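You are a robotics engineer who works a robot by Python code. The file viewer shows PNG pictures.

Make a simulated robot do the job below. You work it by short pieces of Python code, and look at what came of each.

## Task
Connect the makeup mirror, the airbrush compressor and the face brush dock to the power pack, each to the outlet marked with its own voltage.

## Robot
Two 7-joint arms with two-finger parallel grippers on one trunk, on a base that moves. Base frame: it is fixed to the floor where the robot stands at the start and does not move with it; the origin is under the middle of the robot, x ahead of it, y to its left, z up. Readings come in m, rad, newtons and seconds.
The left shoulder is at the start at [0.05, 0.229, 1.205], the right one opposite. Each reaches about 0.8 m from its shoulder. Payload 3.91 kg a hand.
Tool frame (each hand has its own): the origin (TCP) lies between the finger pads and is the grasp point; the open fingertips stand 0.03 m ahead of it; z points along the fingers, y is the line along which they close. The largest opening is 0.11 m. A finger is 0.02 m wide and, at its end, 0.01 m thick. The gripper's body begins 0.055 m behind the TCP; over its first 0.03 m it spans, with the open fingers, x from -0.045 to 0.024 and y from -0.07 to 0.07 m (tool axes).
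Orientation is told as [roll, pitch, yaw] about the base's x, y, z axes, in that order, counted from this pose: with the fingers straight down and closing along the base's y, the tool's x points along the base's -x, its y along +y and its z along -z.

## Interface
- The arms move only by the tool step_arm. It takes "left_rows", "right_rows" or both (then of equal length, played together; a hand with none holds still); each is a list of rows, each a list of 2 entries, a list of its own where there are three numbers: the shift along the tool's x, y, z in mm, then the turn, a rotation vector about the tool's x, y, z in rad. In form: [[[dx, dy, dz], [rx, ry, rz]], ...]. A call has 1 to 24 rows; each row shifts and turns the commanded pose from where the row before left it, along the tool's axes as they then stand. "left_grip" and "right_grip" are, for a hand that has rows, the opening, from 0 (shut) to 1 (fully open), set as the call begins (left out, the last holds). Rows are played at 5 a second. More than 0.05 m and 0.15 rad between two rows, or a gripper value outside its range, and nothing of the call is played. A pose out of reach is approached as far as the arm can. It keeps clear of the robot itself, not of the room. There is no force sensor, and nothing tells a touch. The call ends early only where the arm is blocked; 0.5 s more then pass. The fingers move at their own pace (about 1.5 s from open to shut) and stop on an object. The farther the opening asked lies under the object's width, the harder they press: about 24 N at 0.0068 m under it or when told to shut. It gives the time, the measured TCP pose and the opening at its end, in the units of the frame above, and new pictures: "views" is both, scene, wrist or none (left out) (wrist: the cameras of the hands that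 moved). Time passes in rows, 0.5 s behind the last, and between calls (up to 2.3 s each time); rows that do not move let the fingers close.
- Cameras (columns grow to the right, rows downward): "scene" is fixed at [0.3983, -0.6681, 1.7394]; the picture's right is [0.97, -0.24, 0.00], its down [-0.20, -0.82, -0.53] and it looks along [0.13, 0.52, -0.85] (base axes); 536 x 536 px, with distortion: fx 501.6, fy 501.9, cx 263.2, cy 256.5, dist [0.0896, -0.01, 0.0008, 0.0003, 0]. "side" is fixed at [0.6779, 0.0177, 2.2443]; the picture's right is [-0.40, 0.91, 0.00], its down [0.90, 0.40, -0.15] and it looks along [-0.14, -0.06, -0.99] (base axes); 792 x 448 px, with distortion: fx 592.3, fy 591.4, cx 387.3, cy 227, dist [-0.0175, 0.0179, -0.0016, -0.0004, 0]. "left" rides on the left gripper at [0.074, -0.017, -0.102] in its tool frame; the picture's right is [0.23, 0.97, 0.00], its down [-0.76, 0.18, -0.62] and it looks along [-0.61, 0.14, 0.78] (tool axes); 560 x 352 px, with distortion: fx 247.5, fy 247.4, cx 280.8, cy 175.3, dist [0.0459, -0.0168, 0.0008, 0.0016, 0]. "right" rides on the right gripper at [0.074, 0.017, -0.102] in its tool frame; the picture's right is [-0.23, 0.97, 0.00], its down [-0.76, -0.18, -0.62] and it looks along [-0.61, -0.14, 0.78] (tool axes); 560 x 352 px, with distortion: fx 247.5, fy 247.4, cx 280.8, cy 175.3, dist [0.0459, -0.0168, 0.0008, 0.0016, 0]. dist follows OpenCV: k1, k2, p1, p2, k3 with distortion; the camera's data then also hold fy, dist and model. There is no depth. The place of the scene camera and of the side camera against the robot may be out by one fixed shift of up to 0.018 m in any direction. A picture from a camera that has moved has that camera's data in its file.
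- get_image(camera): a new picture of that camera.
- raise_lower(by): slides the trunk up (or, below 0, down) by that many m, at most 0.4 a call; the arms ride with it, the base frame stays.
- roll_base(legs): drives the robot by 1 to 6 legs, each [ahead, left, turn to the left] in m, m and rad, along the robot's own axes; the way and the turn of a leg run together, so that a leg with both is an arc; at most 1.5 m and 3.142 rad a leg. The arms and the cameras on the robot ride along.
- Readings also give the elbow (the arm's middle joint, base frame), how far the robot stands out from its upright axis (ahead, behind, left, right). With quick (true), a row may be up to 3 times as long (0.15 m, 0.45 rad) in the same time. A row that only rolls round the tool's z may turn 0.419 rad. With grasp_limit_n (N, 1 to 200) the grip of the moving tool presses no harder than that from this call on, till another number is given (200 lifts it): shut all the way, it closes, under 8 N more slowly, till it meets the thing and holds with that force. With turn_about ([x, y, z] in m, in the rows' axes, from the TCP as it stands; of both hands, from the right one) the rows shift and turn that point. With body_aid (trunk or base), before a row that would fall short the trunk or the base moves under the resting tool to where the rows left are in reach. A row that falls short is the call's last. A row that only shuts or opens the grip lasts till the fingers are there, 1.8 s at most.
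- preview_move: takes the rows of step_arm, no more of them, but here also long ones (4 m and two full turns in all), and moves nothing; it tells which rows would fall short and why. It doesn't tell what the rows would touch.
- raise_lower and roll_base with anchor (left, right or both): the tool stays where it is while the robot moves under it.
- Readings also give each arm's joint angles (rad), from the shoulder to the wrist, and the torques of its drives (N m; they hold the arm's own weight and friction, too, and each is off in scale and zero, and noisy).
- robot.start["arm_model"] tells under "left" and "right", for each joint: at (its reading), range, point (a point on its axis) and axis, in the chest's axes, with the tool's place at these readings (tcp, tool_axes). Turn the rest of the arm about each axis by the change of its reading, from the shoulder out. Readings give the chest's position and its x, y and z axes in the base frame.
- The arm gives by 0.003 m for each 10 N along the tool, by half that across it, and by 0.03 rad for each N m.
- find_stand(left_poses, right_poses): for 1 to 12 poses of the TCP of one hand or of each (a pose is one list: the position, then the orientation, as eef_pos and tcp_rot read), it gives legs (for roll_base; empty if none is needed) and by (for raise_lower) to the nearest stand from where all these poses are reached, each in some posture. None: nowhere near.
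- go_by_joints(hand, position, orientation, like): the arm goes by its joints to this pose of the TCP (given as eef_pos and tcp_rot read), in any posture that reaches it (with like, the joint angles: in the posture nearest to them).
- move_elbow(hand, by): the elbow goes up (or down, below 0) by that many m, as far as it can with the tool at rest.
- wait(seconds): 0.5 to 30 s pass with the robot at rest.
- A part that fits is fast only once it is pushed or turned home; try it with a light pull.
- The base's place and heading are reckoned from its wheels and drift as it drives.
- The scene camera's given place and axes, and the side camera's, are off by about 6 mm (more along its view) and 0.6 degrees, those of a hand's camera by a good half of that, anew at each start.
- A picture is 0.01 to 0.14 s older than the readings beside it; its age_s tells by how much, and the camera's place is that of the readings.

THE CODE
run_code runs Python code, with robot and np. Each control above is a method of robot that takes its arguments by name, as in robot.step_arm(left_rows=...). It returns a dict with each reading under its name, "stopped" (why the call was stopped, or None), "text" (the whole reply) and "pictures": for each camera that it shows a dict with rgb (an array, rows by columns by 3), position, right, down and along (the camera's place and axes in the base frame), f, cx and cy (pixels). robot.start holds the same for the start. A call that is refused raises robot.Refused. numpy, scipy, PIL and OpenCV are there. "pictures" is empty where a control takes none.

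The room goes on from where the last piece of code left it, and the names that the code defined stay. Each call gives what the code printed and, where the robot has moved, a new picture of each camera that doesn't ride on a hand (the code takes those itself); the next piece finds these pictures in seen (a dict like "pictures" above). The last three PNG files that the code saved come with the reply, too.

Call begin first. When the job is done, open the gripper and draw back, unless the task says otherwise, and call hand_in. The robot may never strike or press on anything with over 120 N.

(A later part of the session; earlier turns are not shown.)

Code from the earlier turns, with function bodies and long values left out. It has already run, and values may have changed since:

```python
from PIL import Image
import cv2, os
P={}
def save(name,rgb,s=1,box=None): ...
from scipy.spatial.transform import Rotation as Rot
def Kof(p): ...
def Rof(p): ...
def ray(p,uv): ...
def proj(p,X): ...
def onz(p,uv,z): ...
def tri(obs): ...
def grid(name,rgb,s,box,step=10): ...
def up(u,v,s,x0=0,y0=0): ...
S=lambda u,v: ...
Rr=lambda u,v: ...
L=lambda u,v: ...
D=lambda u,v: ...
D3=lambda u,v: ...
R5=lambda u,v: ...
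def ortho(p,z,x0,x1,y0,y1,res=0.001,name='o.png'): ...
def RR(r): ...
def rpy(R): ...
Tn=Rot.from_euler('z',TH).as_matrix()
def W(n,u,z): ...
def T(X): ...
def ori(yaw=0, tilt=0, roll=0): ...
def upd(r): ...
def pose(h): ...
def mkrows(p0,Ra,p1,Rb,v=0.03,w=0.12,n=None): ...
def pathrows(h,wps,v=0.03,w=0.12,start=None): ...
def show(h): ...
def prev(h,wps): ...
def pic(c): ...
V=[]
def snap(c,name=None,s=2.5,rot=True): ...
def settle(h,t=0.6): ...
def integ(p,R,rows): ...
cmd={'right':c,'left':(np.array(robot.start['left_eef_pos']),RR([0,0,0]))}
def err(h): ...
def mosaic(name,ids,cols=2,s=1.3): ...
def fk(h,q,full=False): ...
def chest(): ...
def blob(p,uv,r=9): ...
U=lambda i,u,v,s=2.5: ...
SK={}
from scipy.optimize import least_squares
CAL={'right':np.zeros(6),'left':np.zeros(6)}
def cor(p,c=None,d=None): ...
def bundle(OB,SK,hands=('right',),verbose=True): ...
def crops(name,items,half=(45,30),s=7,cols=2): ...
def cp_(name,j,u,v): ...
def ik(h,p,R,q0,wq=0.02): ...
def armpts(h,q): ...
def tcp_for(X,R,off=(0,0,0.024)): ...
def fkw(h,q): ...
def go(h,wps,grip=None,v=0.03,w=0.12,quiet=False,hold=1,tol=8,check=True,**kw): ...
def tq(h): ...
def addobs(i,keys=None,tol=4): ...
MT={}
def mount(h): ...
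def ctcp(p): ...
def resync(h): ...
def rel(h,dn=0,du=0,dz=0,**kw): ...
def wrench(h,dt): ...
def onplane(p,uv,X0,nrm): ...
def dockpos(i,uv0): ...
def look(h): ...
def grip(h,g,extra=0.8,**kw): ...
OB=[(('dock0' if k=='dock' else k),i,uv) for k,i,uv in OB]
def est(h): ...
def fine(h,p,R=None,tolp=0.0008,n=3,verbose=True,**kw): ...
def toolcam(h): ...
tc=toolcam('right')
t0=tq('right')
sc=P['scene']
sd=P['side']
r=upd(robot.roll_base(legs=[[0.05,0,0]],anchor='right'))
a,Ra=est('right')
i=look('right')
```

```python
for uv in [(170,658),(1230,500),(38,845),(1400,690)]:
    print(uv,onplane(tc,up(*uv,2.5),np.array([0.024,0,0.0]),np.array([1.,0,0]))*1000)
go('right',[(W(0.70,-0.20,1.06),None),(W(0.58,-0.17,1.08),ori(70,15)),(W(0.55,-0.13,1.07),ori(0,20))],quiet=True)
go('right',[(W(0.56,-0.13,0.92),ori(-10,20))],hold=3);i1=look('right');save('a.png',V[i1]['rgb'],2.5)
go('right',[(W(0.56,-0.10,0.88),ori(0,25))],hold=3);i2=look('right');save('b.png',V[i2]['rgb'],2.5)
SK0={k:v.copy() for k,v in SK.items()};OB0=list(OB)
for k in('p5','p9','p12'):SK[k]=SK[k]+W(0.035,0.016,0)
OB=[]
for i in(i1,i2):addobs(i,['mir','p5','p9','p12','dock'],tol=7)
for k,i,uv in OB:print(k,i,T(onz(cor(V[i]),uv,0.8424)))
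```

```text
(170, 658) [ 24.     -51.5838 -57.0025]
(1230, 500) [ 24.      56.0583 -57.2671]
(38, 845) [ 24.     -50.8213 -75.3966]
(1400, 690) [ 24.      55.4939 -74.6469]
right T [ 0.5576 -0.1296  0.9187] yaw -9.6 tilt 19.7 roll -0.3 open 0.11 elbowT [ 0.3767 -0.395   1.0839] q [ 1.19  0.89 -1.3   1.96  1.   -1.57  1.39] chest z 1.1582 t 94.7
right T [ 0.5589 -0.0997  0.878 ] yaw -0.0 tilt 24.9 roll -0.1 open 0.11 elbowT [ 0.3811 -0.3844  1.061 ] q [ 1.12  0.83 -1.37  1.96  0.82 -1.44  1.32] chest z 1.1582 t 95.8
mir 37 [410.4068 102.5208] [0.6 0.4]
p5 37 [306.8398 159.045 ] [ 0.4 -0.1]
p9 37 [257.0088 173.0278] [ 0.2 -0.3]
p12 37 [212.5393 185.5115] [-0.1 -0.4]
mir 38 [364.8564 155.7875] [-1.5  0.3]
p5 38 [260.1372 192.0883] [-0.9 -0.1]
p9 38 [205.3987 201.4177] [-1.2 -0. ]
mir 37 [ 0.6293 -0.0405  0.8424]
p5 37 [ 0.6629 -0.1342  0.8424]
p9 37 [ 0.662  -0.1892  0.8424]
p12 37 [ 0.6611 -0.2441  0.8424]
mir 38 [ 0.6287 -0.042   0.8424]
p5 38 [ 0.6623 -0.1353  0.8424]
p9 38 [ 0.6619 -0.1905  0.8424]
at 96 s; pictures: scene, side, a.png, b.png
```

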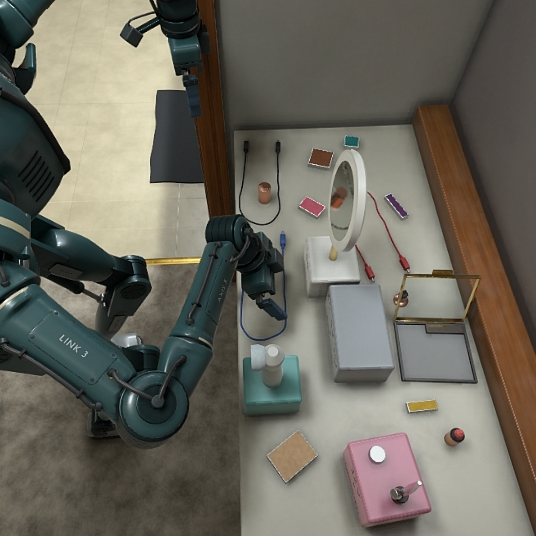

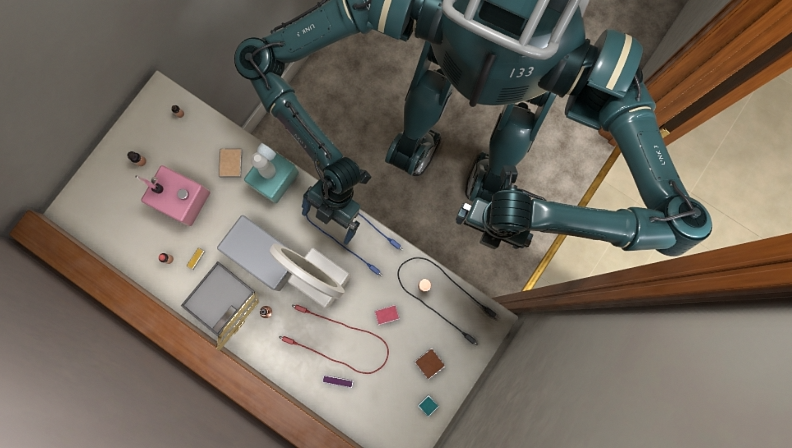

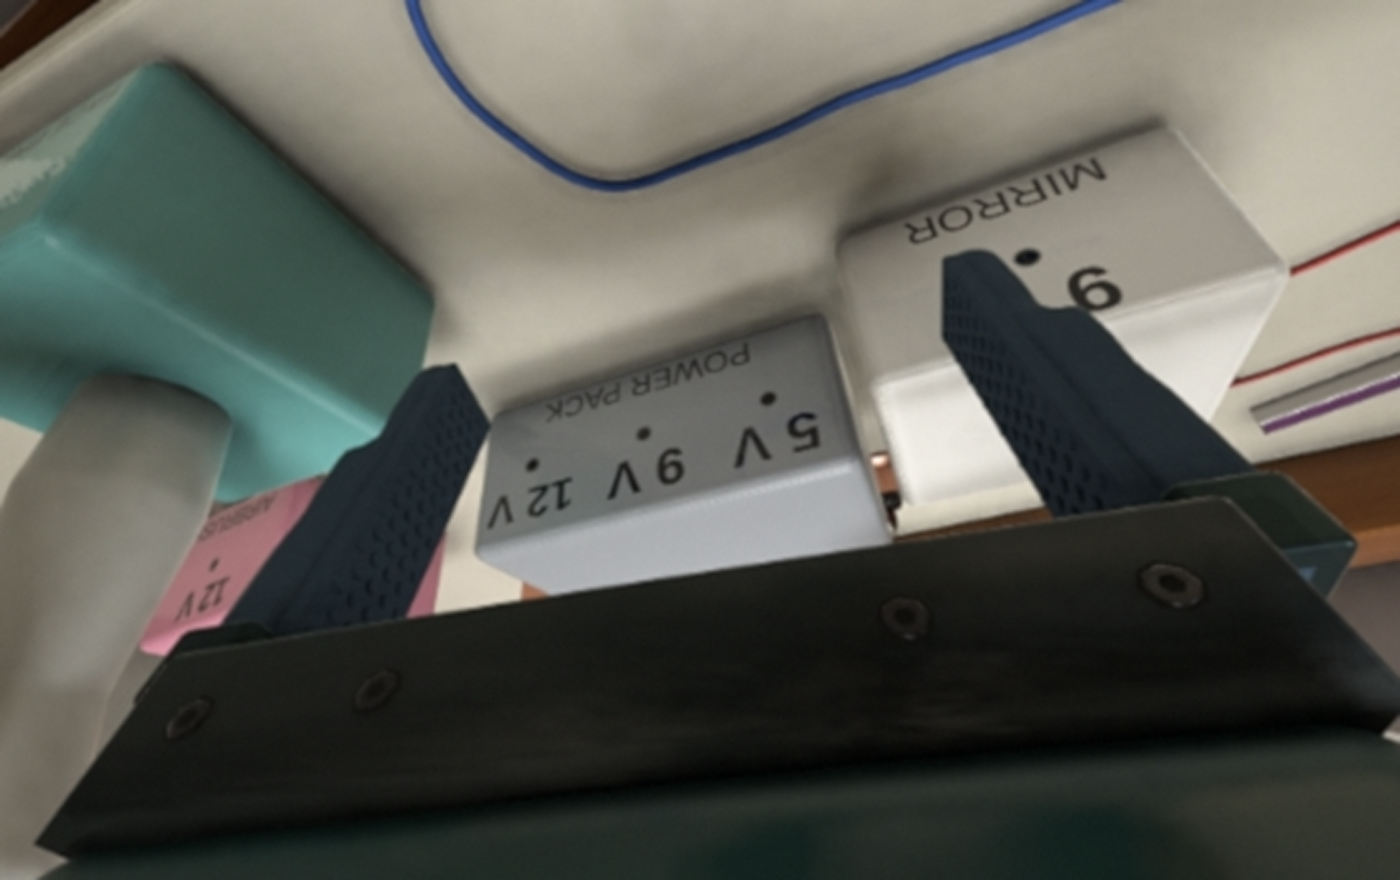

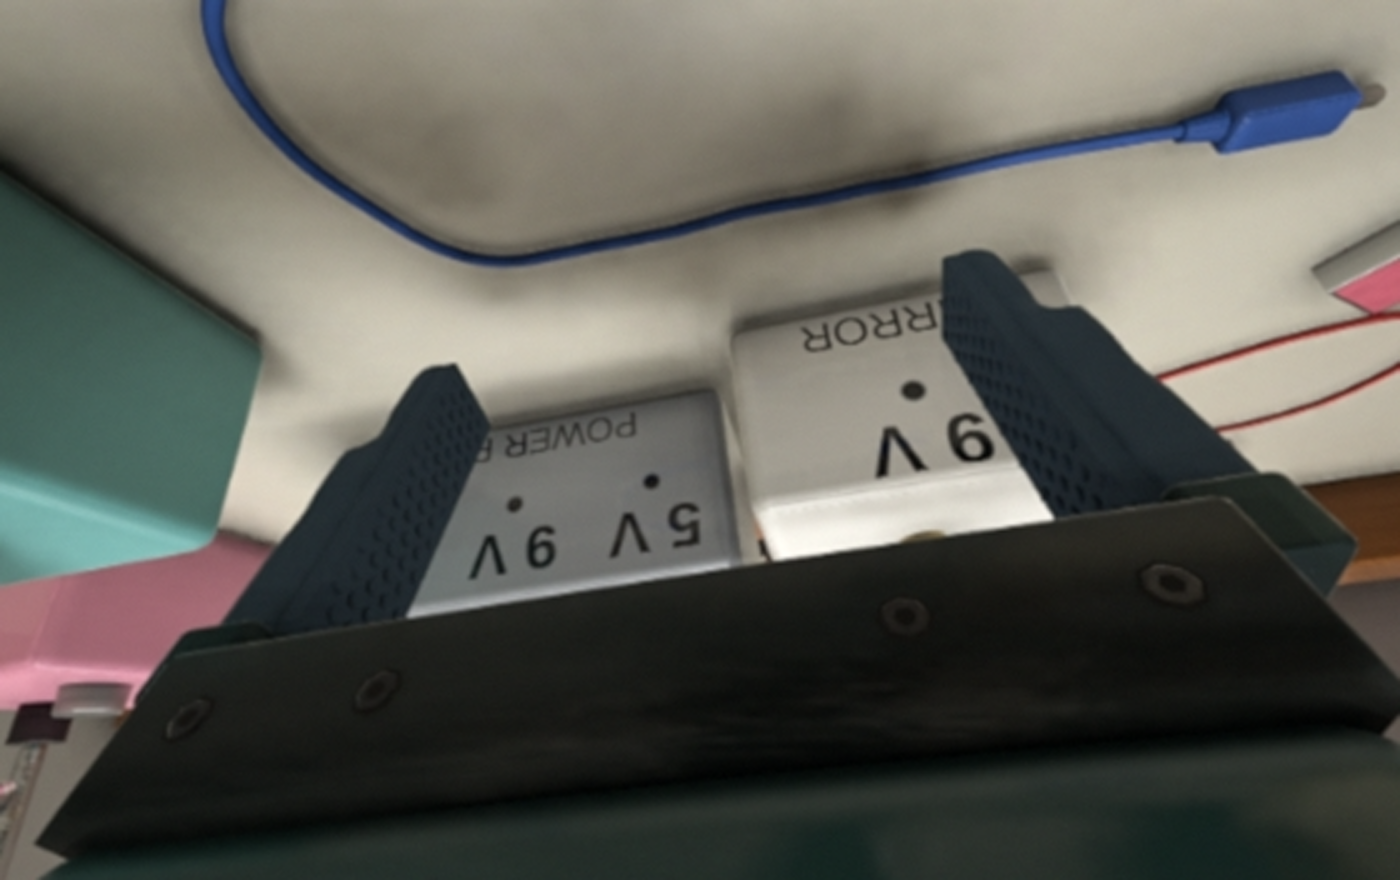

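```python
SK['p5']=W(0.6626,-0.1347,0.8424);SK['p9']=W(0.662,-0.1898,0.8424);SK['p12']=W(0.6612,-0.2446,0.8424)
from scipy.ndimage import map_coordinates
from scipy.spatial import ConvexHull
def fib(n):
    i=np.arange(n)+.5;z=1-2*i/n;a=np.pi*(1+5**.5)*i;r=np.sqrt(1-z*z);return np.c_[r*np.cos(a),r*np.sin(a),z]
SPH=np.vstack([fib(80),np.eye(3),-np.eye(3)])
DIM=dict(L=0.028,hw=0.006,hh=0.005,rc=0.0012,pl=0.0095,pr=0.0025,cl=0.009)
def parts(D=None):
    D=D or DIM;r=D['rc']
    cs=np.array([[x,y,z] for x in(-D['L']+r,-r) for y in(-D['hw']+r,D['hw']-r) for z in(-D['hh']+r,D['hh']-r)])
    body=(cs[:,None]+r*SPH[None]).reshape(-1,3)
    a=np.linspace(0,2*np.pi,24,endpoint=False);ring=lambda x,r:np.c_[np.full(24,x),r*np.cos(a),r*np.sin(a)]
    pin=np.vstack([ring(0,D['pr']),np.array([D['pl']-D['pr'],0,0])+D['pr']*SPH])
    cone=np.vstack([ring(-D['L'],0.0038),ring(-D['L']-D['cl'],0.0025)])
    return body,pin,cone
def hulls(c,X,R,D=None):
    out=[]
    for Q in parts(D):
        uv=proj(c,X+Q@R.T);out.append(uv[ConvexHull(uv).vertices])
    return out
def sdist(h,pts):
    e=np.roll(h,-1,0)-h;ln=np.linalg.norm(e,axis=1);ok=ln>1e-9;nr=np.c_[e[ok,1],-e[ok,0]]/ln[ok,None]
    return ((pts[:,None]-h[ok][None])*nr[None]).sum(2).max(1)
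def samples(h,step=1.5):
    e=np.roll(h,-1,0)-h;ln=np.linalg.norm(e,axis=1);cs=np.r_[0,np.cumsum(ln)];s=np.arange(0,cs[-1],step);j=np.searchsorted(cs,s,side='right')-1
    d=e[j]/ln[j,None];return h[j]+d*(s-cs[j])[:,None],np.c_[d[:,1],-d[:,0]]
def chan(rgb,col):
    f=rgb.astype(float)
    if col=='blue': return f[...,0]-0.5*f[...,2]
    if col=='red': return f[...,1]-0.3*f[...,0]
    return f.mean(2)
def edges(c,X,R,col,rng=3,D=None,off=(0,0),usepin=True):
    hs=[h+off for h in hulls(c,X,R,D)];out=[]
    for k in ((0,1) if usepin else (0,)):
        g=chan(c['rgb'],col if k==0 else 'grey')
        p,nr=samples(hs[k]);ok=np.ones(len(p),bool)
        for j in range(3):
            if j!=k: ok&=sdist(hs[j],p)>1.5
        ok&=(p[:,0]>5)&(p[:,1]>5)&(p[:,0]<g.shape[1]-6)&(p[:,1]<g.shape[0]-6)
        p,nr=p[ok],nr[ok]
        if not len(p): out.append(np.zeros((0,2)));continue
        t=np.arange(-rng-1,rng+1.01,.1);q=p[:,None]+t[None,:,None]*nr[:,None]
        pr=map_coordinates(g,[q[...,1],q[...,0]],order=3,mode='nearest');gr=pr[:,20:]-pr[:,:-20]
        j=gr.argmax(1);m=gr.max(1);good=(m>(10 if k==0 else 14))&(j>0)&(j<gr.shape[1]-1)
        out.append((p+t[j+10][:,None]*nr)[good])
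    return out
def plugR(yaw,pitch=0,roll=0): return Tn@Rot.from_euler('ZYX',[yaw,-pitch,roll],degrees=True).as_matrix()
def overlay(name,items,s=7,half=(45,34),cols=2,gam=.75):
    ims=[]
    for c,X,R,*rest in items:
        hs=hulls(c,X,R);uv=proj(c,X+R@[-0.012,0,0])[0];H_,W_=c['rgb'].shape[:2]
        x0=int(np.clip(round(uv[0])-half[0],0,W_-2*half[0]));y0=int(np.clip(round(uv[1])-half[1],0,H_-2*half[1]))
        im=cv2.resize(np.ascontiguousarray(c['rgb'][y0:y0+2*half[1],x0:x0+2*half[0]]),None,fx=s,fy=s,interpolation=cv2.INTER_CUBIC);im=(255*(im/255.)**gam).astype(np.uint8)
        f=lambda p:np.round((np.array(p)-[x0,y0]+.5)*s-.5).astype(np.int32)
        for h in hs: cv2.polylines(im,[f(h)],True,(255,255,0),1)
        for pts in rest:
            for q in pts: cv2.circle(im,tuple(int(v) for v in f(q)),2,(0,255,0),-1)
        cv2.putText(im,'%d,%d x%d'%(x0,y0,s),(5,16),0,.5,(255,255,0),1)
        ims.append(im)
    cols=min(cols,len(ims))
    while len(ims)%cols: ims.append(ims[0]*0)
    Image.fromarray(np.vstack([np.hstack(ims[i:i+cols]) for i in range(0,len(ims),cols)])).save(name)
ids=[2,4,5,8,6,38];cs=[cor(V[i]) for i in ids]
x=np.r_[0.5885,0.0655,0.806,87,28,6,5,9.5,2.5,np.zeros(12)]
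def un(x):
    D=dict(DIM);D.update(L=x[4]/1e3,hw=x[5]/1e3,hh=x[6]/1e3,pl=x[7]/1e3,pr=x[8]/1e3);return W(*x[:3]),plugR(x[3]),D
for it in range(4):
    X,R,D=un(x);E=[edges(c,X,R,'blue',3 if it<2 else 2,D,x[9+2*j:11+2*j]) for j,c in enumerate(cs)]
    def f(x):
        X,R,D=un(x);r=[]
        for j,c in enumerate(cs):
            hs=hulls(c,X,R,D);r+=[sdist(hs[k]+x[9+2*j:11+2*j],E[j][k]) for k in(0,1) if len(E[j][k])]
        return np.concatenate(r+[x[9:]*.5])
    s=least_squares(f,x,loss='soft_l1',f_scale=.3,x_scale=np.r_[[1e-3]*3,[1]*18],diff_step=None);x=s.x
print(x,np.std(s.fun));X,R,D=un(x);DIM.update(D)
overlay('a.png',[(c,X,R,np.vstack(e)) for c,e in zip(cs,E)],s=6)
```

```text
[ 0.589   0.0648  0.8058 86.4942 26.5759  5.4072  5.5251 10.1546  2.7141  0.5009 -0.0785  0.0181 -0.4294 -0.0118 -0.4159  0.3155  0.2128 -0.5427  0.385
 -1.8778  0.0186] 0.1743992611014727
at 96 s; pictures: a.png
```

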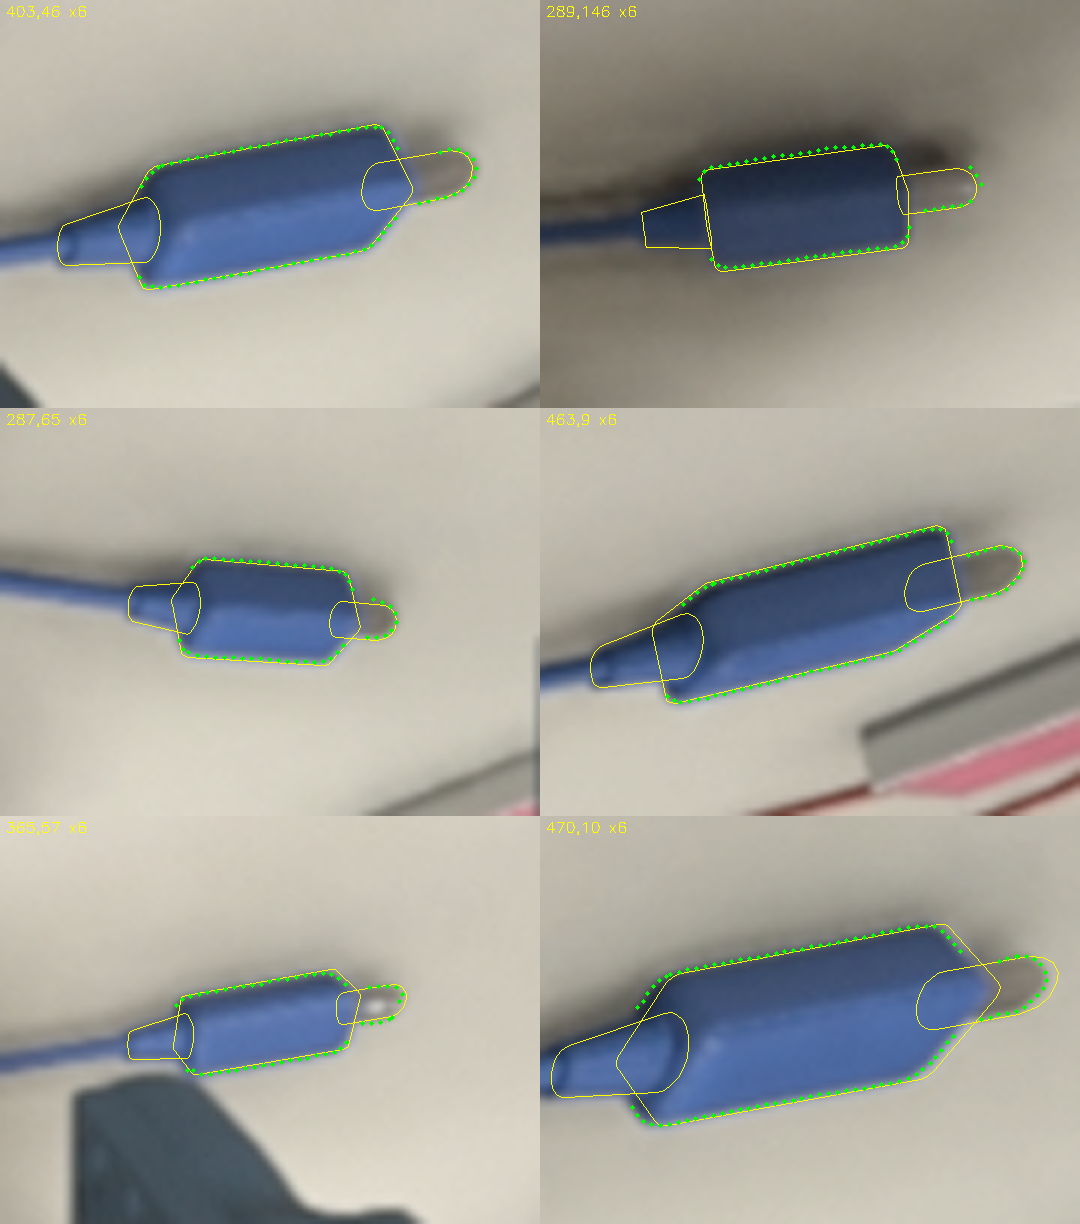

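```python
FT={'right':[up(*uv,2.5) for uv in [(944,258),(944,336),(456,365),(490,425)]]}
def toolcam(h,c=None):
    t,Rm=MT[h];c=CAL[h] if c is None else c;p=dict([v for v in V if v['cam']==h][0]);p['position']=t+Rm@c[:3];p['right'],p['down'],p['along']=(Rm@Rot.from_rotvec(c[3:]).as_matrix()).T;p['cam']='done';return p
def bundle(OB,SK,hands=('right',),verbose=True):
    keys=sorted({o[0] for o in OB});ids=sorted({o[1] for o in OB});nh=len(hands)*6
    def unpack(x):
        C=dict(CAL);C.update({h:x[6*j:6*j+6] for j,h in enumerate(hands)})
        return C,{k:x[nh+3*j:nh+3+3*j] for j,k in enumerate(keys)},{i:x[nh+3*len(keys)+6*j:][:6] for j,i in enumerate(ids)}
    def ftip(h,c):
        tc=toolcam(h,c);Q=np.array([onplane(tc,uv,np.array([0,0,0.028]),np.array([0,0,1.])) for uv in FT[h]]);return Q
    def f(x):
        C,X,Dd=unpack(x);cs={i:cor(V[i],C[V[i]['cam']],Dd[i]) for i in ids}
        r=[(proj(cs[i],X[k])[0]-uv)/0.2 for k,i,uv in OB]
        r+=[C[h]/np.array([.003]*3+[.006]*3) for h in hands]
        r+=[ftip(h,C[h]).mean(0)[:2]/np.array([.001,.0003]) for h in hands if h in FT]
        r+=[Dd[i]/np.array([.0005]*3+[.001]*3) for i in ids]
        return np.concatenate(r)
    x0=np.concatenate([CAL[h] for h in hands]+[SK[k] for k in keys]+[np.zeros(6*len(ids))])
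    s=least_squares(f,x0,x_scale=1e-3,loss='soft_l1',f_scale=2)
    C,X,Dd=unpack(s.x);sd=np.sqrt(np.diag(np.linalg.inv(s.jac.T@s.jac)))
    print('cost',s.cost,len(OB))
    for j,h in enumerate(hands):print(h,C[h]*1000,'sd',sd[6*j:6*j+6]*1000,ftip(h,C[h]).ravel()*1000 if h in FT else '')
    for j,k in enumerate(keys):print(k,T(X[k]),sd[nh+3*j:nh+3+3*j]*1000)
    return C,X
mount('right')
SKA=dict(SK0);SKA.update({k+'b':SK[k] for k in('p5','p9','p12','mir')})
OBA=OB0+[(k+'b',i,uv) for k,i,uv in OB]
C,X=bundle(OBA,SKA);CAL.update(C);SKA.update(X)
for k in('p5','p9','mir'):SK[k]=X[k+'b']
SK['p12']=2*SK['p9']-SK['p5'];SK['comp']=X['comp'];SK['dock']=X['dock']
ZS=np.mean([X[k][2] for k in('p5','p9','mir','dock0','comp')]);print('ZS',ZS)
def fitplug(ids,X,yaw,col,z=None,rng=(6,4,3,2),pitch=False,usepin=True,name=None):
    cs=[cor(V[i]) for i in ids];x=np.r_[T(X)*1000,yaw,0.]
    un=lambda x:(W(x[0]/1e3,x[1]/1e3,z if z else x[2]/1e3),plugR(x[3],x[4] if pitch else 0))
    for rg in rng:
        X,R=un(x);E=[edges(c,X,R,col,rg,usepin=usepin) for c in cs]
        def f(x):
            X,R=un(x);r=[]
            for c,e in zip(cs,E):
                hs=hulls(c,X,R);r+=[sdist(hs[k],e[k]) for k in range(len(e)) if len(e[k])]
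            return np.concatenate(r)
        s=least_squares(f,x,loss='soft_l1',f_scale=.3);x=s.x
    X,R=un(x);print('plug',T(X),'yaw %.1f pitch %.1f rms %.2f n %d'%(x[3],x[4],np.std(s.fun),len(s.fun)))
    if name: overlay(name,[(c,X,R,np.vstack(e)) for c,e in zip(cs,E)])
    return X,x[3]
Xf,yf=fitplug([2,4,5,8,6],W(0.589,0.0648,0.8058),86.5,'blue')
ZP=Xf[2];ZT=ZP-0.0055
Xn,yn=fitplug([4,5],W(0.509,0.0707,0.8058),86,'blue',z=ZP)
def grasp_pose(X,yaw,t,back=0.016,clear=0.0015):
    R=ori(yaw,t);d=plugR(yaw)[:,0];ztip=ZT+clear+0.01*np.sin(np.radians(t))
    c=X-d*back;tip=c+R[:,2]*(ztip-c[2])/R[2,2]
    return tip-R[:,2]*0.03,R
pg,Rg=grasp_pose(Xn,yn,18);print(T(pg))
go('right',[(W(0.53,-0.05,0.92),ori(20,20)),(pg+[0,0,0.05],Rg)],grip=0.4,hold=3)
i=look('right');save('a.png',V[i]['rgb'],2.5);Xn,yn=fitplug([i],Xn,yn,'blue',z=ZP,name='b.png')
```

```text
[ 0.0737  0.0177 -0.1015] [0.001  0.001  0.0006] [0.0013 0.0015 0.0009]
cost 27.511566510625073 54
right [ 1.4007 -0.7433  4.2888  0.0658  0.0489  0.57  ] sd [0.3973 0.6358 0.5195 2.2054 1.2505 0.9747] [  9.4321  55.9226  28.      -9.4825  56.1553  28.       8.8295 -55.6512  28.      -9.4131 -55.6666  28.    ]
comp [ 0.6659 -0.4498  0.8432] [0.6568 0.5781 0.6884]
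dock [ 0.4937 -0.2838  0.843 ] [0.6042 0.4587 0.5724]
dock0 [ 0.4983 -0.2434  0.843 ] [0.468  0.3907 0.5586]
mir [ 0.629  -0.0421  0.8429] [0.5424 0.4143 0.6464]
mirb [ 0.6292 -0.0425  0.8431] [3.0161 0.6259 2.0783]
p12 [ 0.6136 -0.2488  0.851 ] [16454491.6096 22332064.9545 12029932.1103]
p12b [ 0.6581 -0.2437  0.8452] [33435788.0416 37315864.5602 28774405.649 ]
p5 [ 0.6282 -0.1519  0.843 ] [0.4952 0.3886 0.6042]
p5b [ 0.6627 -0.1361  0.8431] [3.2568 1.5455 2.0872]
p9 [ 0.6278 -0.2069  0.843 ] [0.5214 0.4304 0.6127]
p9b [ 0.6613 -0.1908  0.8436] [3.0774 2.409  2.0934]
ZS 0.8430220472250388
plug [0.589  0.0638 0.8065] yaw 86.6 pitch 0.0 rms 0.33 n 329
plug [0.5093 0.0687 0.8065] yaw 86.4 pitch 0.0 rms 0.19 n 164
[0.5077 0.0438 0.8342]
right T [0.5055 0.0431 0.8849] yaw 86.5 tilt 18.1 roll 0.2 open 0.0443 elbowT [ 0.4204 -0.3068  1.0707] q [ 1.24  0.57 -1.44  1.76  1.34 -1.26 -0.16] chest z 1.1578 t 99.2
plug [0.5099 0.0694 0.8065] yaw 86.6 pitch 0.0 rms 0.31 n 68
at 99 s; pictures: scene, side, a.png, b.png
```

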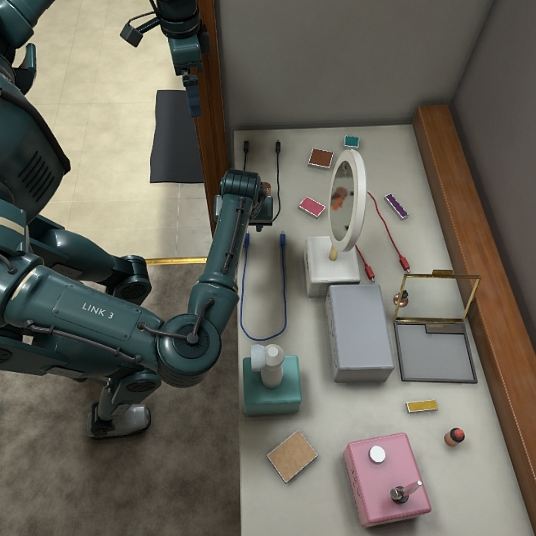

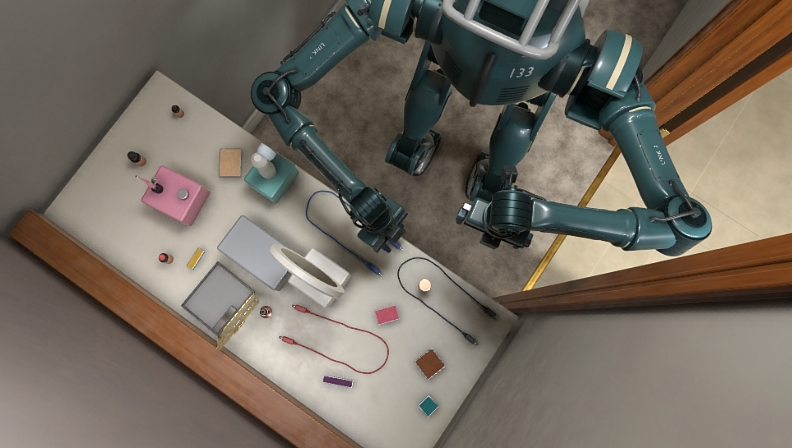

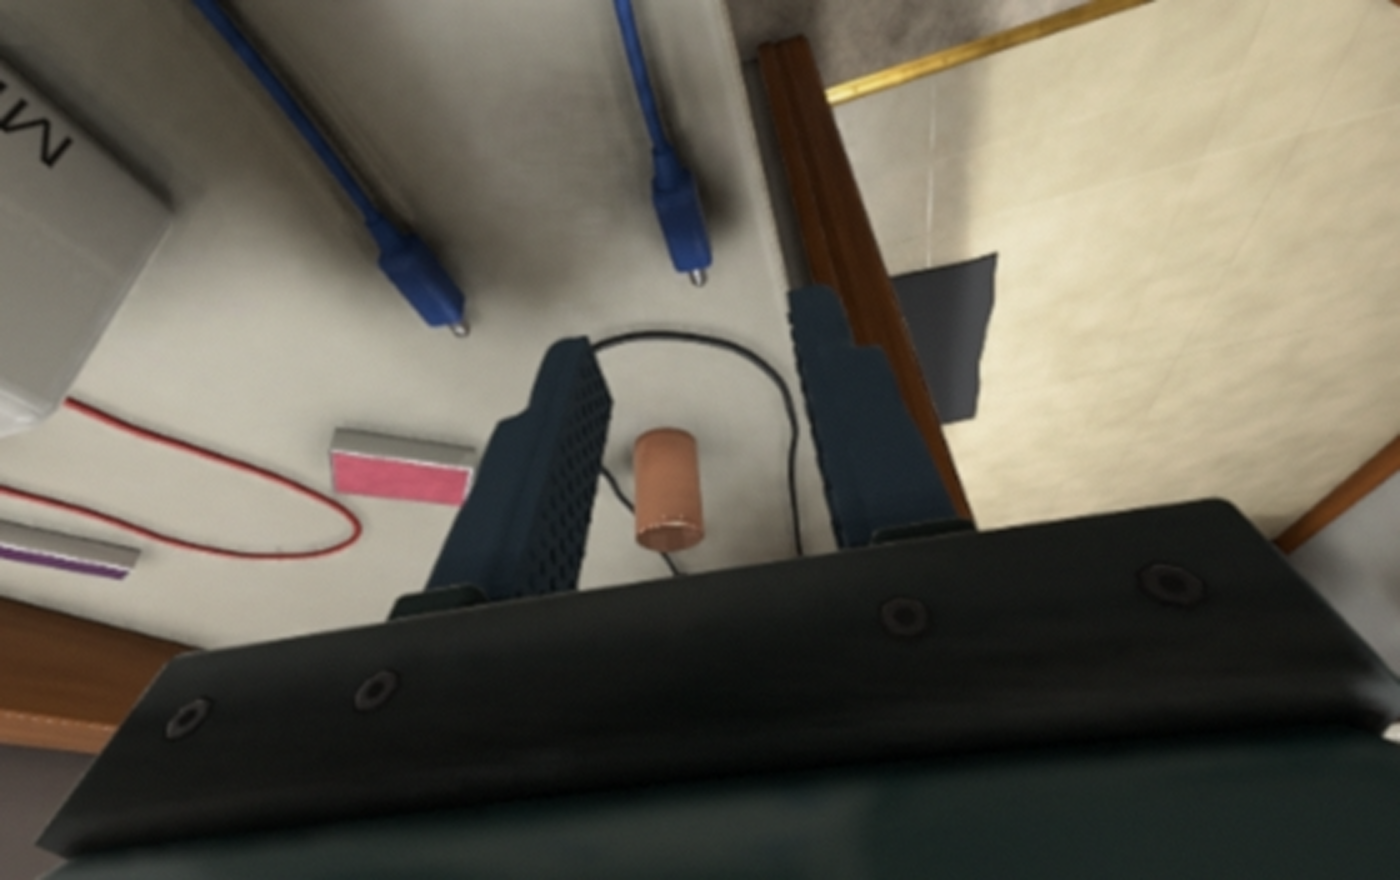

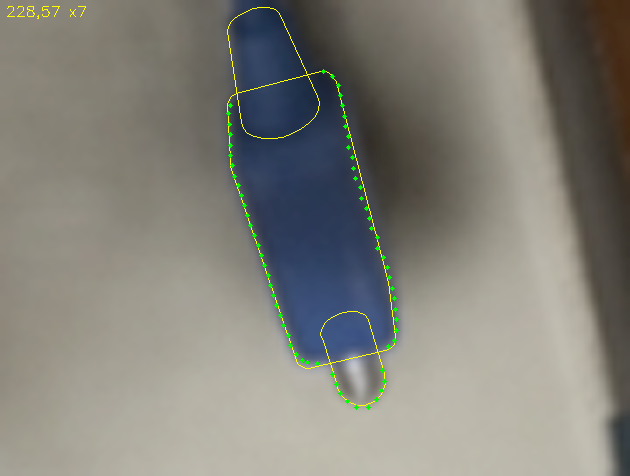

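```python
tc=toolcam('right')
for z in(0.026,0.028,0.030):
    g=lambda uv:onplane(tc,up(*uv,2.5),np.array([0,0,z]),np.array([0,0,1.]))*1000
    print(z,g((944,258))[1]-g((456,365))[1],g((790,292))[1]-g((586,339))[1],g((790,292)),g((586,339)),g((612,403)))
r=upd(robot.move_elbow(hand='right',by=0.06));show('right');print(err('right'))
pg,Rg=grasp_pose(Xn,yn,18)
go('right',[(cmd['right'][0]-[0,0,0.035],None)],v=0.012,quiet=True)
fine('right',pg+[0,0,0.012],Rg);show('right')
i=look('right');save('a.png',V[i]['rgb'],2.5);Xn2,yn2=fitplug([i],Xn,yn,'blue',z=ZP,name='b.png')
```

```text
0.026 109.79771545415056 46.46450507731794 [10.3336 23.6342 26.    ] [  9.5297 -22.8303  26.    ] [ -8.6392 -22.7229  26.    ]
0.028 111.57380726952994 47.21611659156607 [ 9.3475 23.715  28.    ] [  8.5305 -23.5011  28.    ] [ -9.9322 -23.392   28.    ]
0.03 113.3498990849093 47.967728105814174 [ 8.3614 23.7958 30.    ] [  7.5314 -24.1719  30.    ] [-11.2252 -24.061   30.    ]
right T [0.5055 0.0431 0.885 ] yaw 86.4 tilt 18.1 roll 0.2 open 0.0443 elbowT [ 0.4342 -0.3006  1.1274] q [ 1.48  0.56 -1.74  1.76  1.49 -1.06 -0.12] chest z 1.1551 t 100.3
(array([-2.1584, -0.6588,  0.8276]), array([0.1189, 0.2109, 0.1398]))
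fine 2 [ 0.8434 -0.0342 -0.7444] [ 0.311   0.0747 -0.1172]
right T [0.5088 0.0444 0.8455] yaw 86.5 tilt 18.3 roll 0.1 open 0.0443 elbowT [ 0.434  -0.2933  1.1073] q [ 1.4   0.54 -1.76  1.7   1.44 -1.   -0.14] chest z 1.1552 t 103.3
plug [0.5097 0.0691 0.8065] yaw 86.4 pitch 0.0 rms 0.31 n 69
at 103 s; pictures: scene, side, a.png, b.png
```

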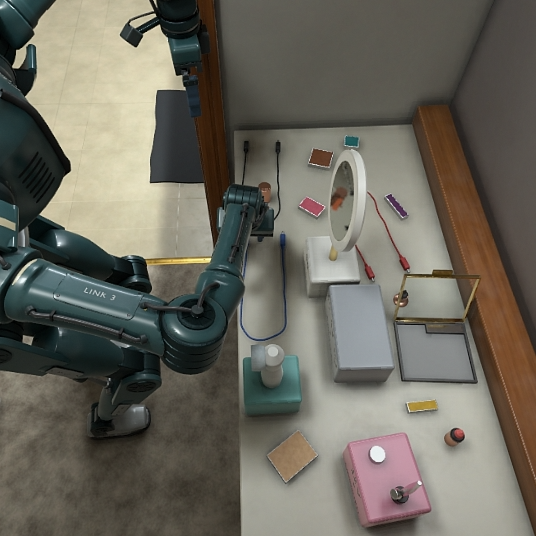

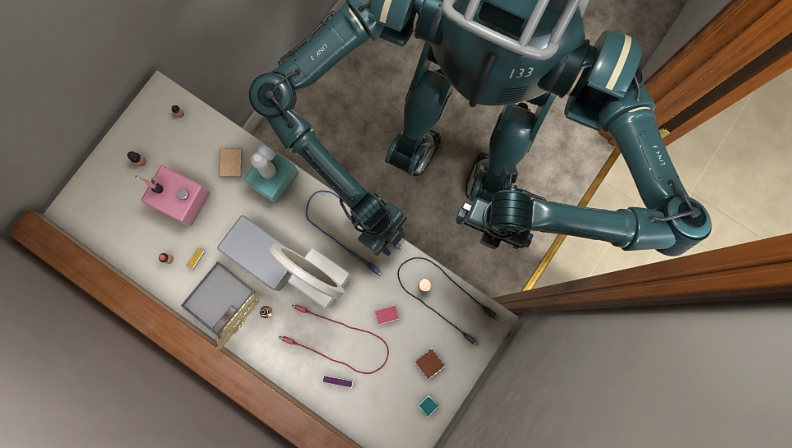

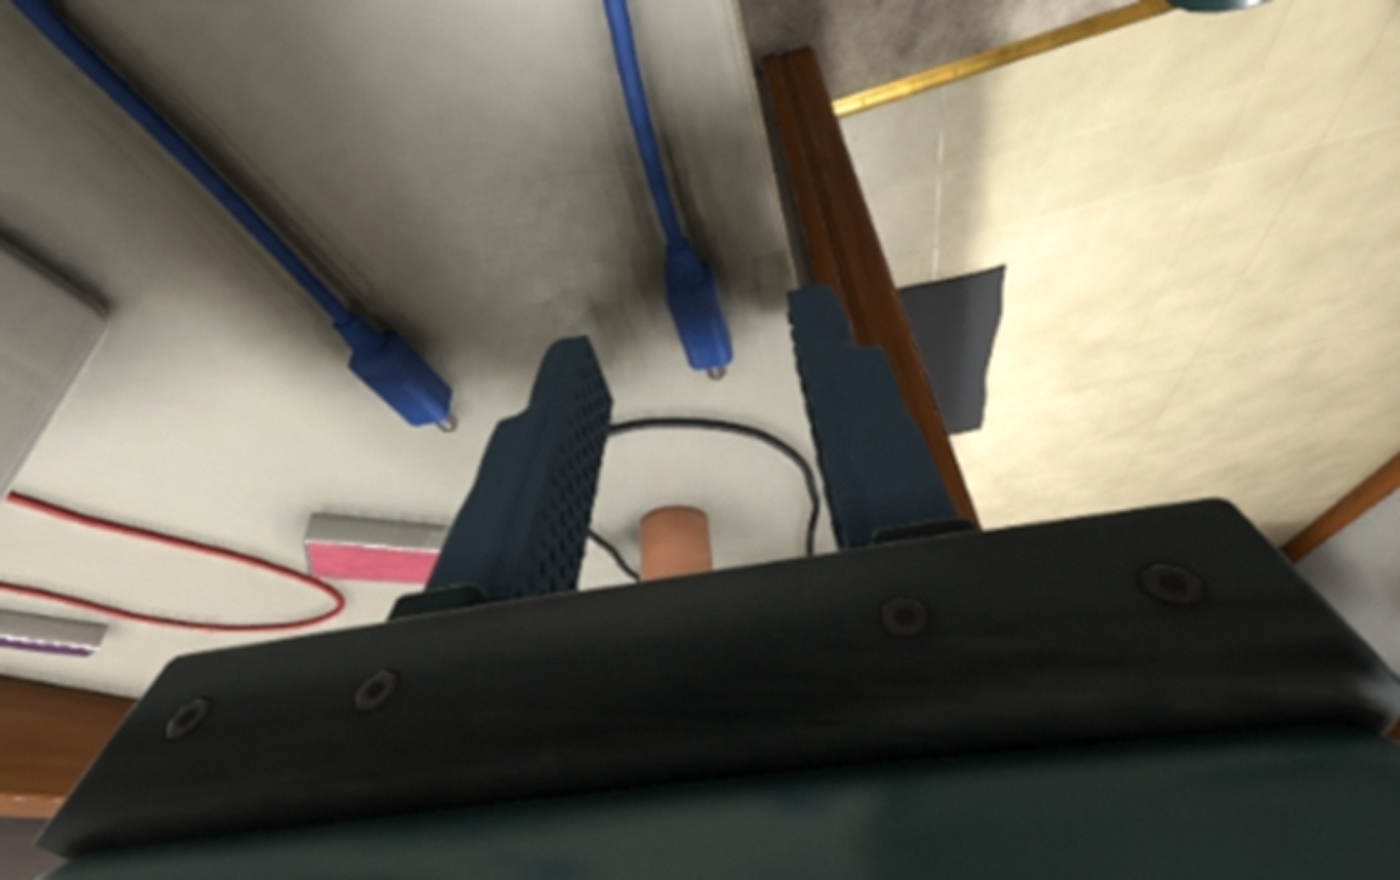

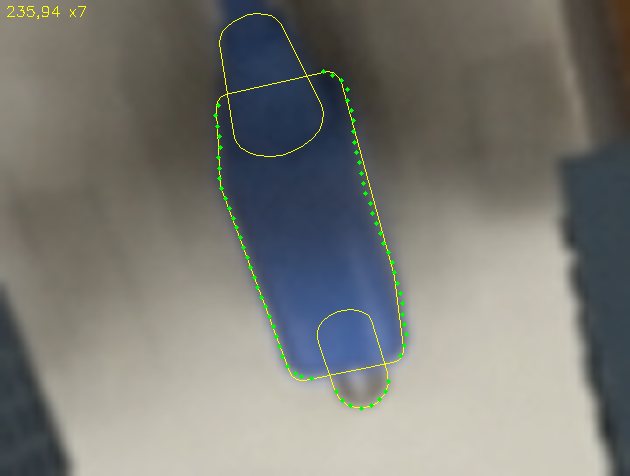

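```python
t0=tq('right')
rel('right',dz=-0.0112,v=0.004,hold=2);a,Ra=est('right');print(T(a-pg)*1000,wrench('right',tq('right')-t0))
i0=look('right')
grip('right',0.0,extra=1.5);i1=look('right');print(T(est('right')[0]-pg)*1000,wrench('right',tq('right')-t0))
rel('right',dz=0.03,v=0.01,hold=2);i2=look('right')
crops('a.png',[(i0,(285,145)),(i1,(285,145)),(i2,(285,145))],half=(40,50),s=6,cols=3)
print(i0,i1,i2)
```

```text
right T [0.5081 0.0437 0.8358] yaw 86.6 tilt 18.2 roll 0.1 open 0.0443 elbowT [ 0.4337 -0.2971  1.1023] q [ 1.39  0.54 -1.77  1.69  1.42 -0.98 -0.14] chest z 1.1552 t 104.4
[-0.4656 -0.2159  2.2188] [-1.0677 -2.3903  2.0824]
grip 0.0 t 105.4 0.0111 -> 0.0111
[-0.3721 -0.3059  1.8186] [-0.6076 -1.2649  1.9846]
right T [0.5084 0.0443 0.8665] yaw 86.4 tilt 18.4 roll 0.1 open 0.0111 elbowT [ 0.4304 -0.3     1.1188] q [ 1.44  0.55 -1.75  1.73  1.46 -1.03 -0.13] chest z 1.1572 t 108.4
41 42 43
at 108 s; pictures: scene, side, a.png
```

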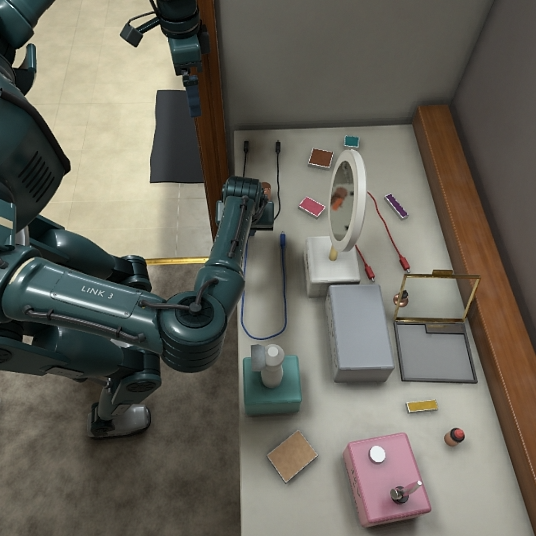

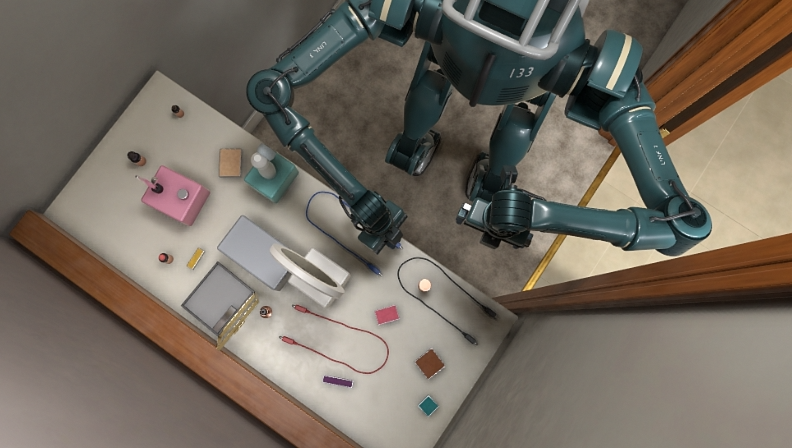

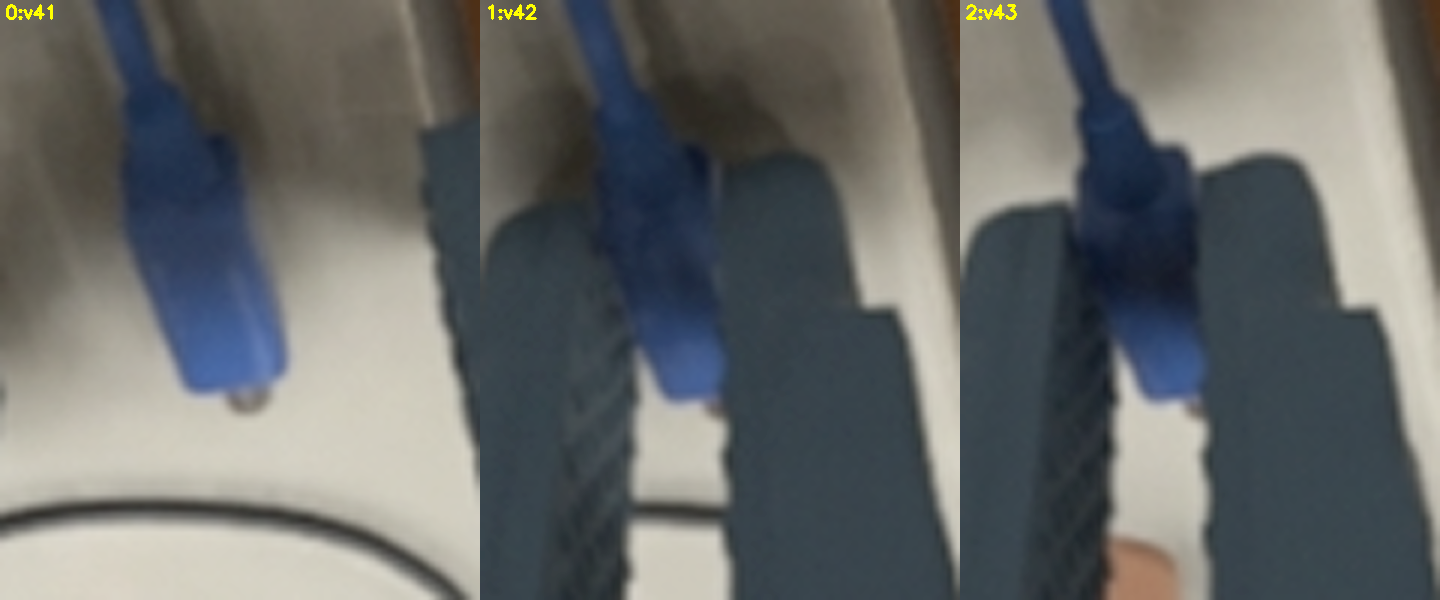

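```python
def inhand_from(i,X,yaw):
    p,R=ctcp(V[i]);return R.T@(X-p),R.T@plugR(yaw)
def tview(i):
    c=toolcam(V[i]['cam']);c['rgb']=V[i]['rgb'];return c
Xa,ya=fitplug([41],Xn,yn,'blue',z=ZP)
Xh,Rh=inhand_from(41,Xa,ya);print(Xh*1000,Rh)
Xh2,Rh2=inhand_from(42,Xa,ya);print(Xh2*1000)
def handR(t): return np.array([[-np.cos(np.radians(t)),0,-np.sin(np.radians(t))],[0,1,0],[np.sin(np.radians(t)),0,-np.cos(np.radians(t))]])
print(handR(18.2))
Xh=Xh2*[1,0,1];Rh=handR(18.2)
overlay('a.png',[(tview(42),Xh,Rh),(tview(43),Xh,Rh)],s=10,half=(30,40))
```

```text
plug [0.5093 0.0713 0.8065] yaw 86.6 pitch 0.0 rms 0.36 n 69
[-15.7784   0.1819  37.2356] [[-0.9497  0.0032 -0.313 ]
 [ 0.0028  0.9999  0.0017]
 [ 0.313   0.0008 -0.9497]]
[-15.9896   0.2719  36.8917]
[[-0.95    0.     -0.3123]
 [ 0.      1.      0.    ]
 [ 0.3123  0.     -0.95  ]]
at 108 s; pictures: a.png
```

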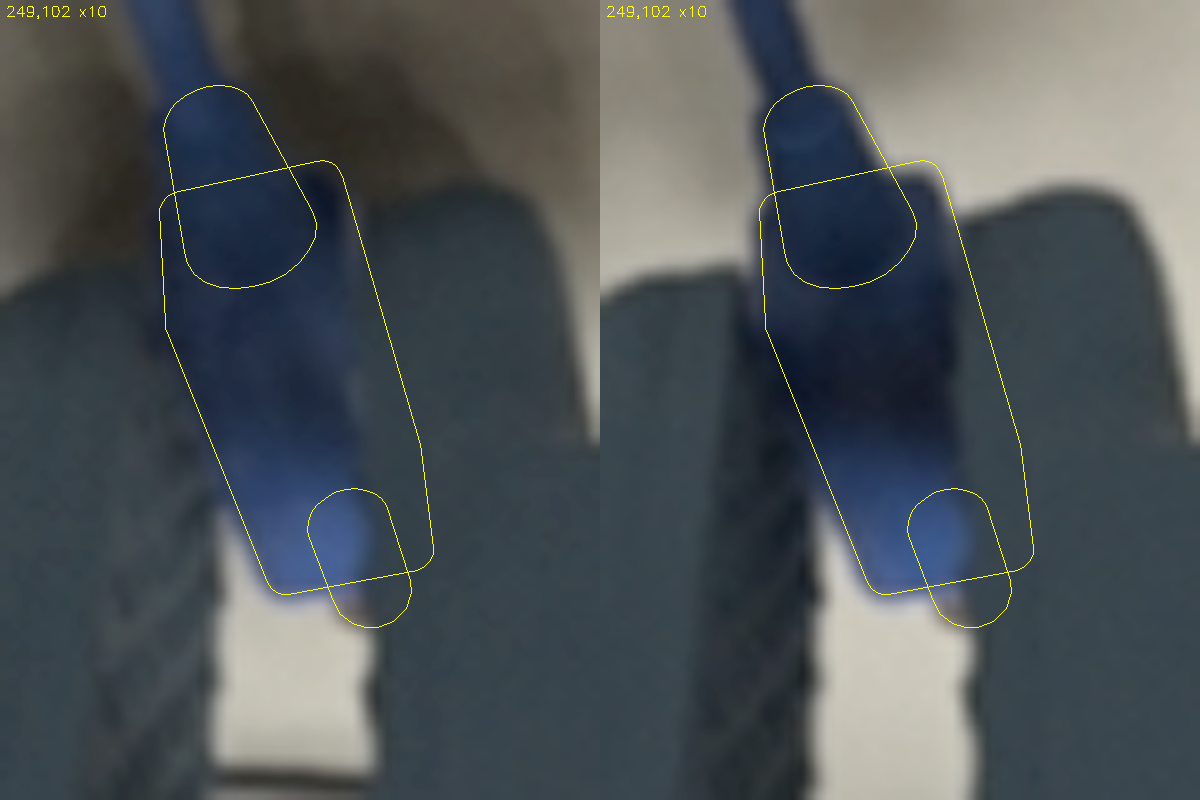

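```python
def inhand(Xw,ids,uvF):
    h=V[ids[0]]['cam'];tc=toolcam(h)
    pr=np.mean([R.T@(Xw-p) for i in ids for p,R in (ctcp(V[i]),V[i]['tcp'])],0)
    o,d=ray(tc,uvF);X=o+d*((pr-o)@d);print('prior',pr*1000,'on ray',X*1000);return X
uvF=proj(toolcam('right'),Xh)[0]+[-0.2,0.7]
Xh=inhand(W(0.5096,0.0694,ZP),[41,42],uvF)
HP={'right':(Xh,Rh)}
def plug_now(h,pr=None):
    p,R=pr or est(h);X,Q=HP[h];return p+R@X,R@Q
def for_plug(h,X,Rp):
    x,Q=HP[h];R=Rp@Q.T;return X-R@x,R
def pl(h,n,u,z,yaw=0,pitch=0,roll=0): return for_plug(h,W(n,u,z),plugR(yaw,pitch,roll))
p,R=pl('right',0.645,-0.2456,0.843,-0.8,0,0);print(T(p),T(p+R@toolcam('right')['position']))
for roll in(15,-15):
    p,R=pl('right',0.645,-0.2456,0.843,-0.8,0,roll);print(roll,T(p),T(p+R@toolcam('right')['position']),T(p+R@[0.024,-0.054,-0.057]),T(p+R@[0,0,-0.19]))
go('right',[pl('right',0.53,0.03,0.88,75),pl('right',0.57,-0.06,0.89,35),pl('right',0.60,-0.12,0.87,0)],hold=2)
i=look('right');save('a.png',V[i]['rgb'],2.5)
```

```text
prior [-14.7447  -0.0957  36.0503] on ray [-15.5872  -0.0528  35.5065]
[ 0.6191 -0.2452  0.8719] [ 0.5212 -0.2252  0.9423]
15 [ 0.619  -0.2527  0.8709] [ 0.5208 -0.2515  0.9438] [ 0.5775 -0.3163  0.902 ] [ 0.559  -0.2985  1.0452]
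-15 [ 0.6192 -0.2377  0.8709] [ 0.5215 -0.2001  0.9341] [ 0.5781 -0.2772  0.9299] [ 0.5605 -0.1902  1.0452]
right T [ 0.5733 -0.1197  0.8975] yaw 0.2 tilt 17.9 roll 0.1 open 0.0111 elbowT [ 0.3918 -0.3865  1.1417] q [ 1.49  0.87 -1.74  1.88  1.15 -1.27  1.28] chest z 1.1598 t 111.9
at 112 s; pictures: scene, side, a.png
```

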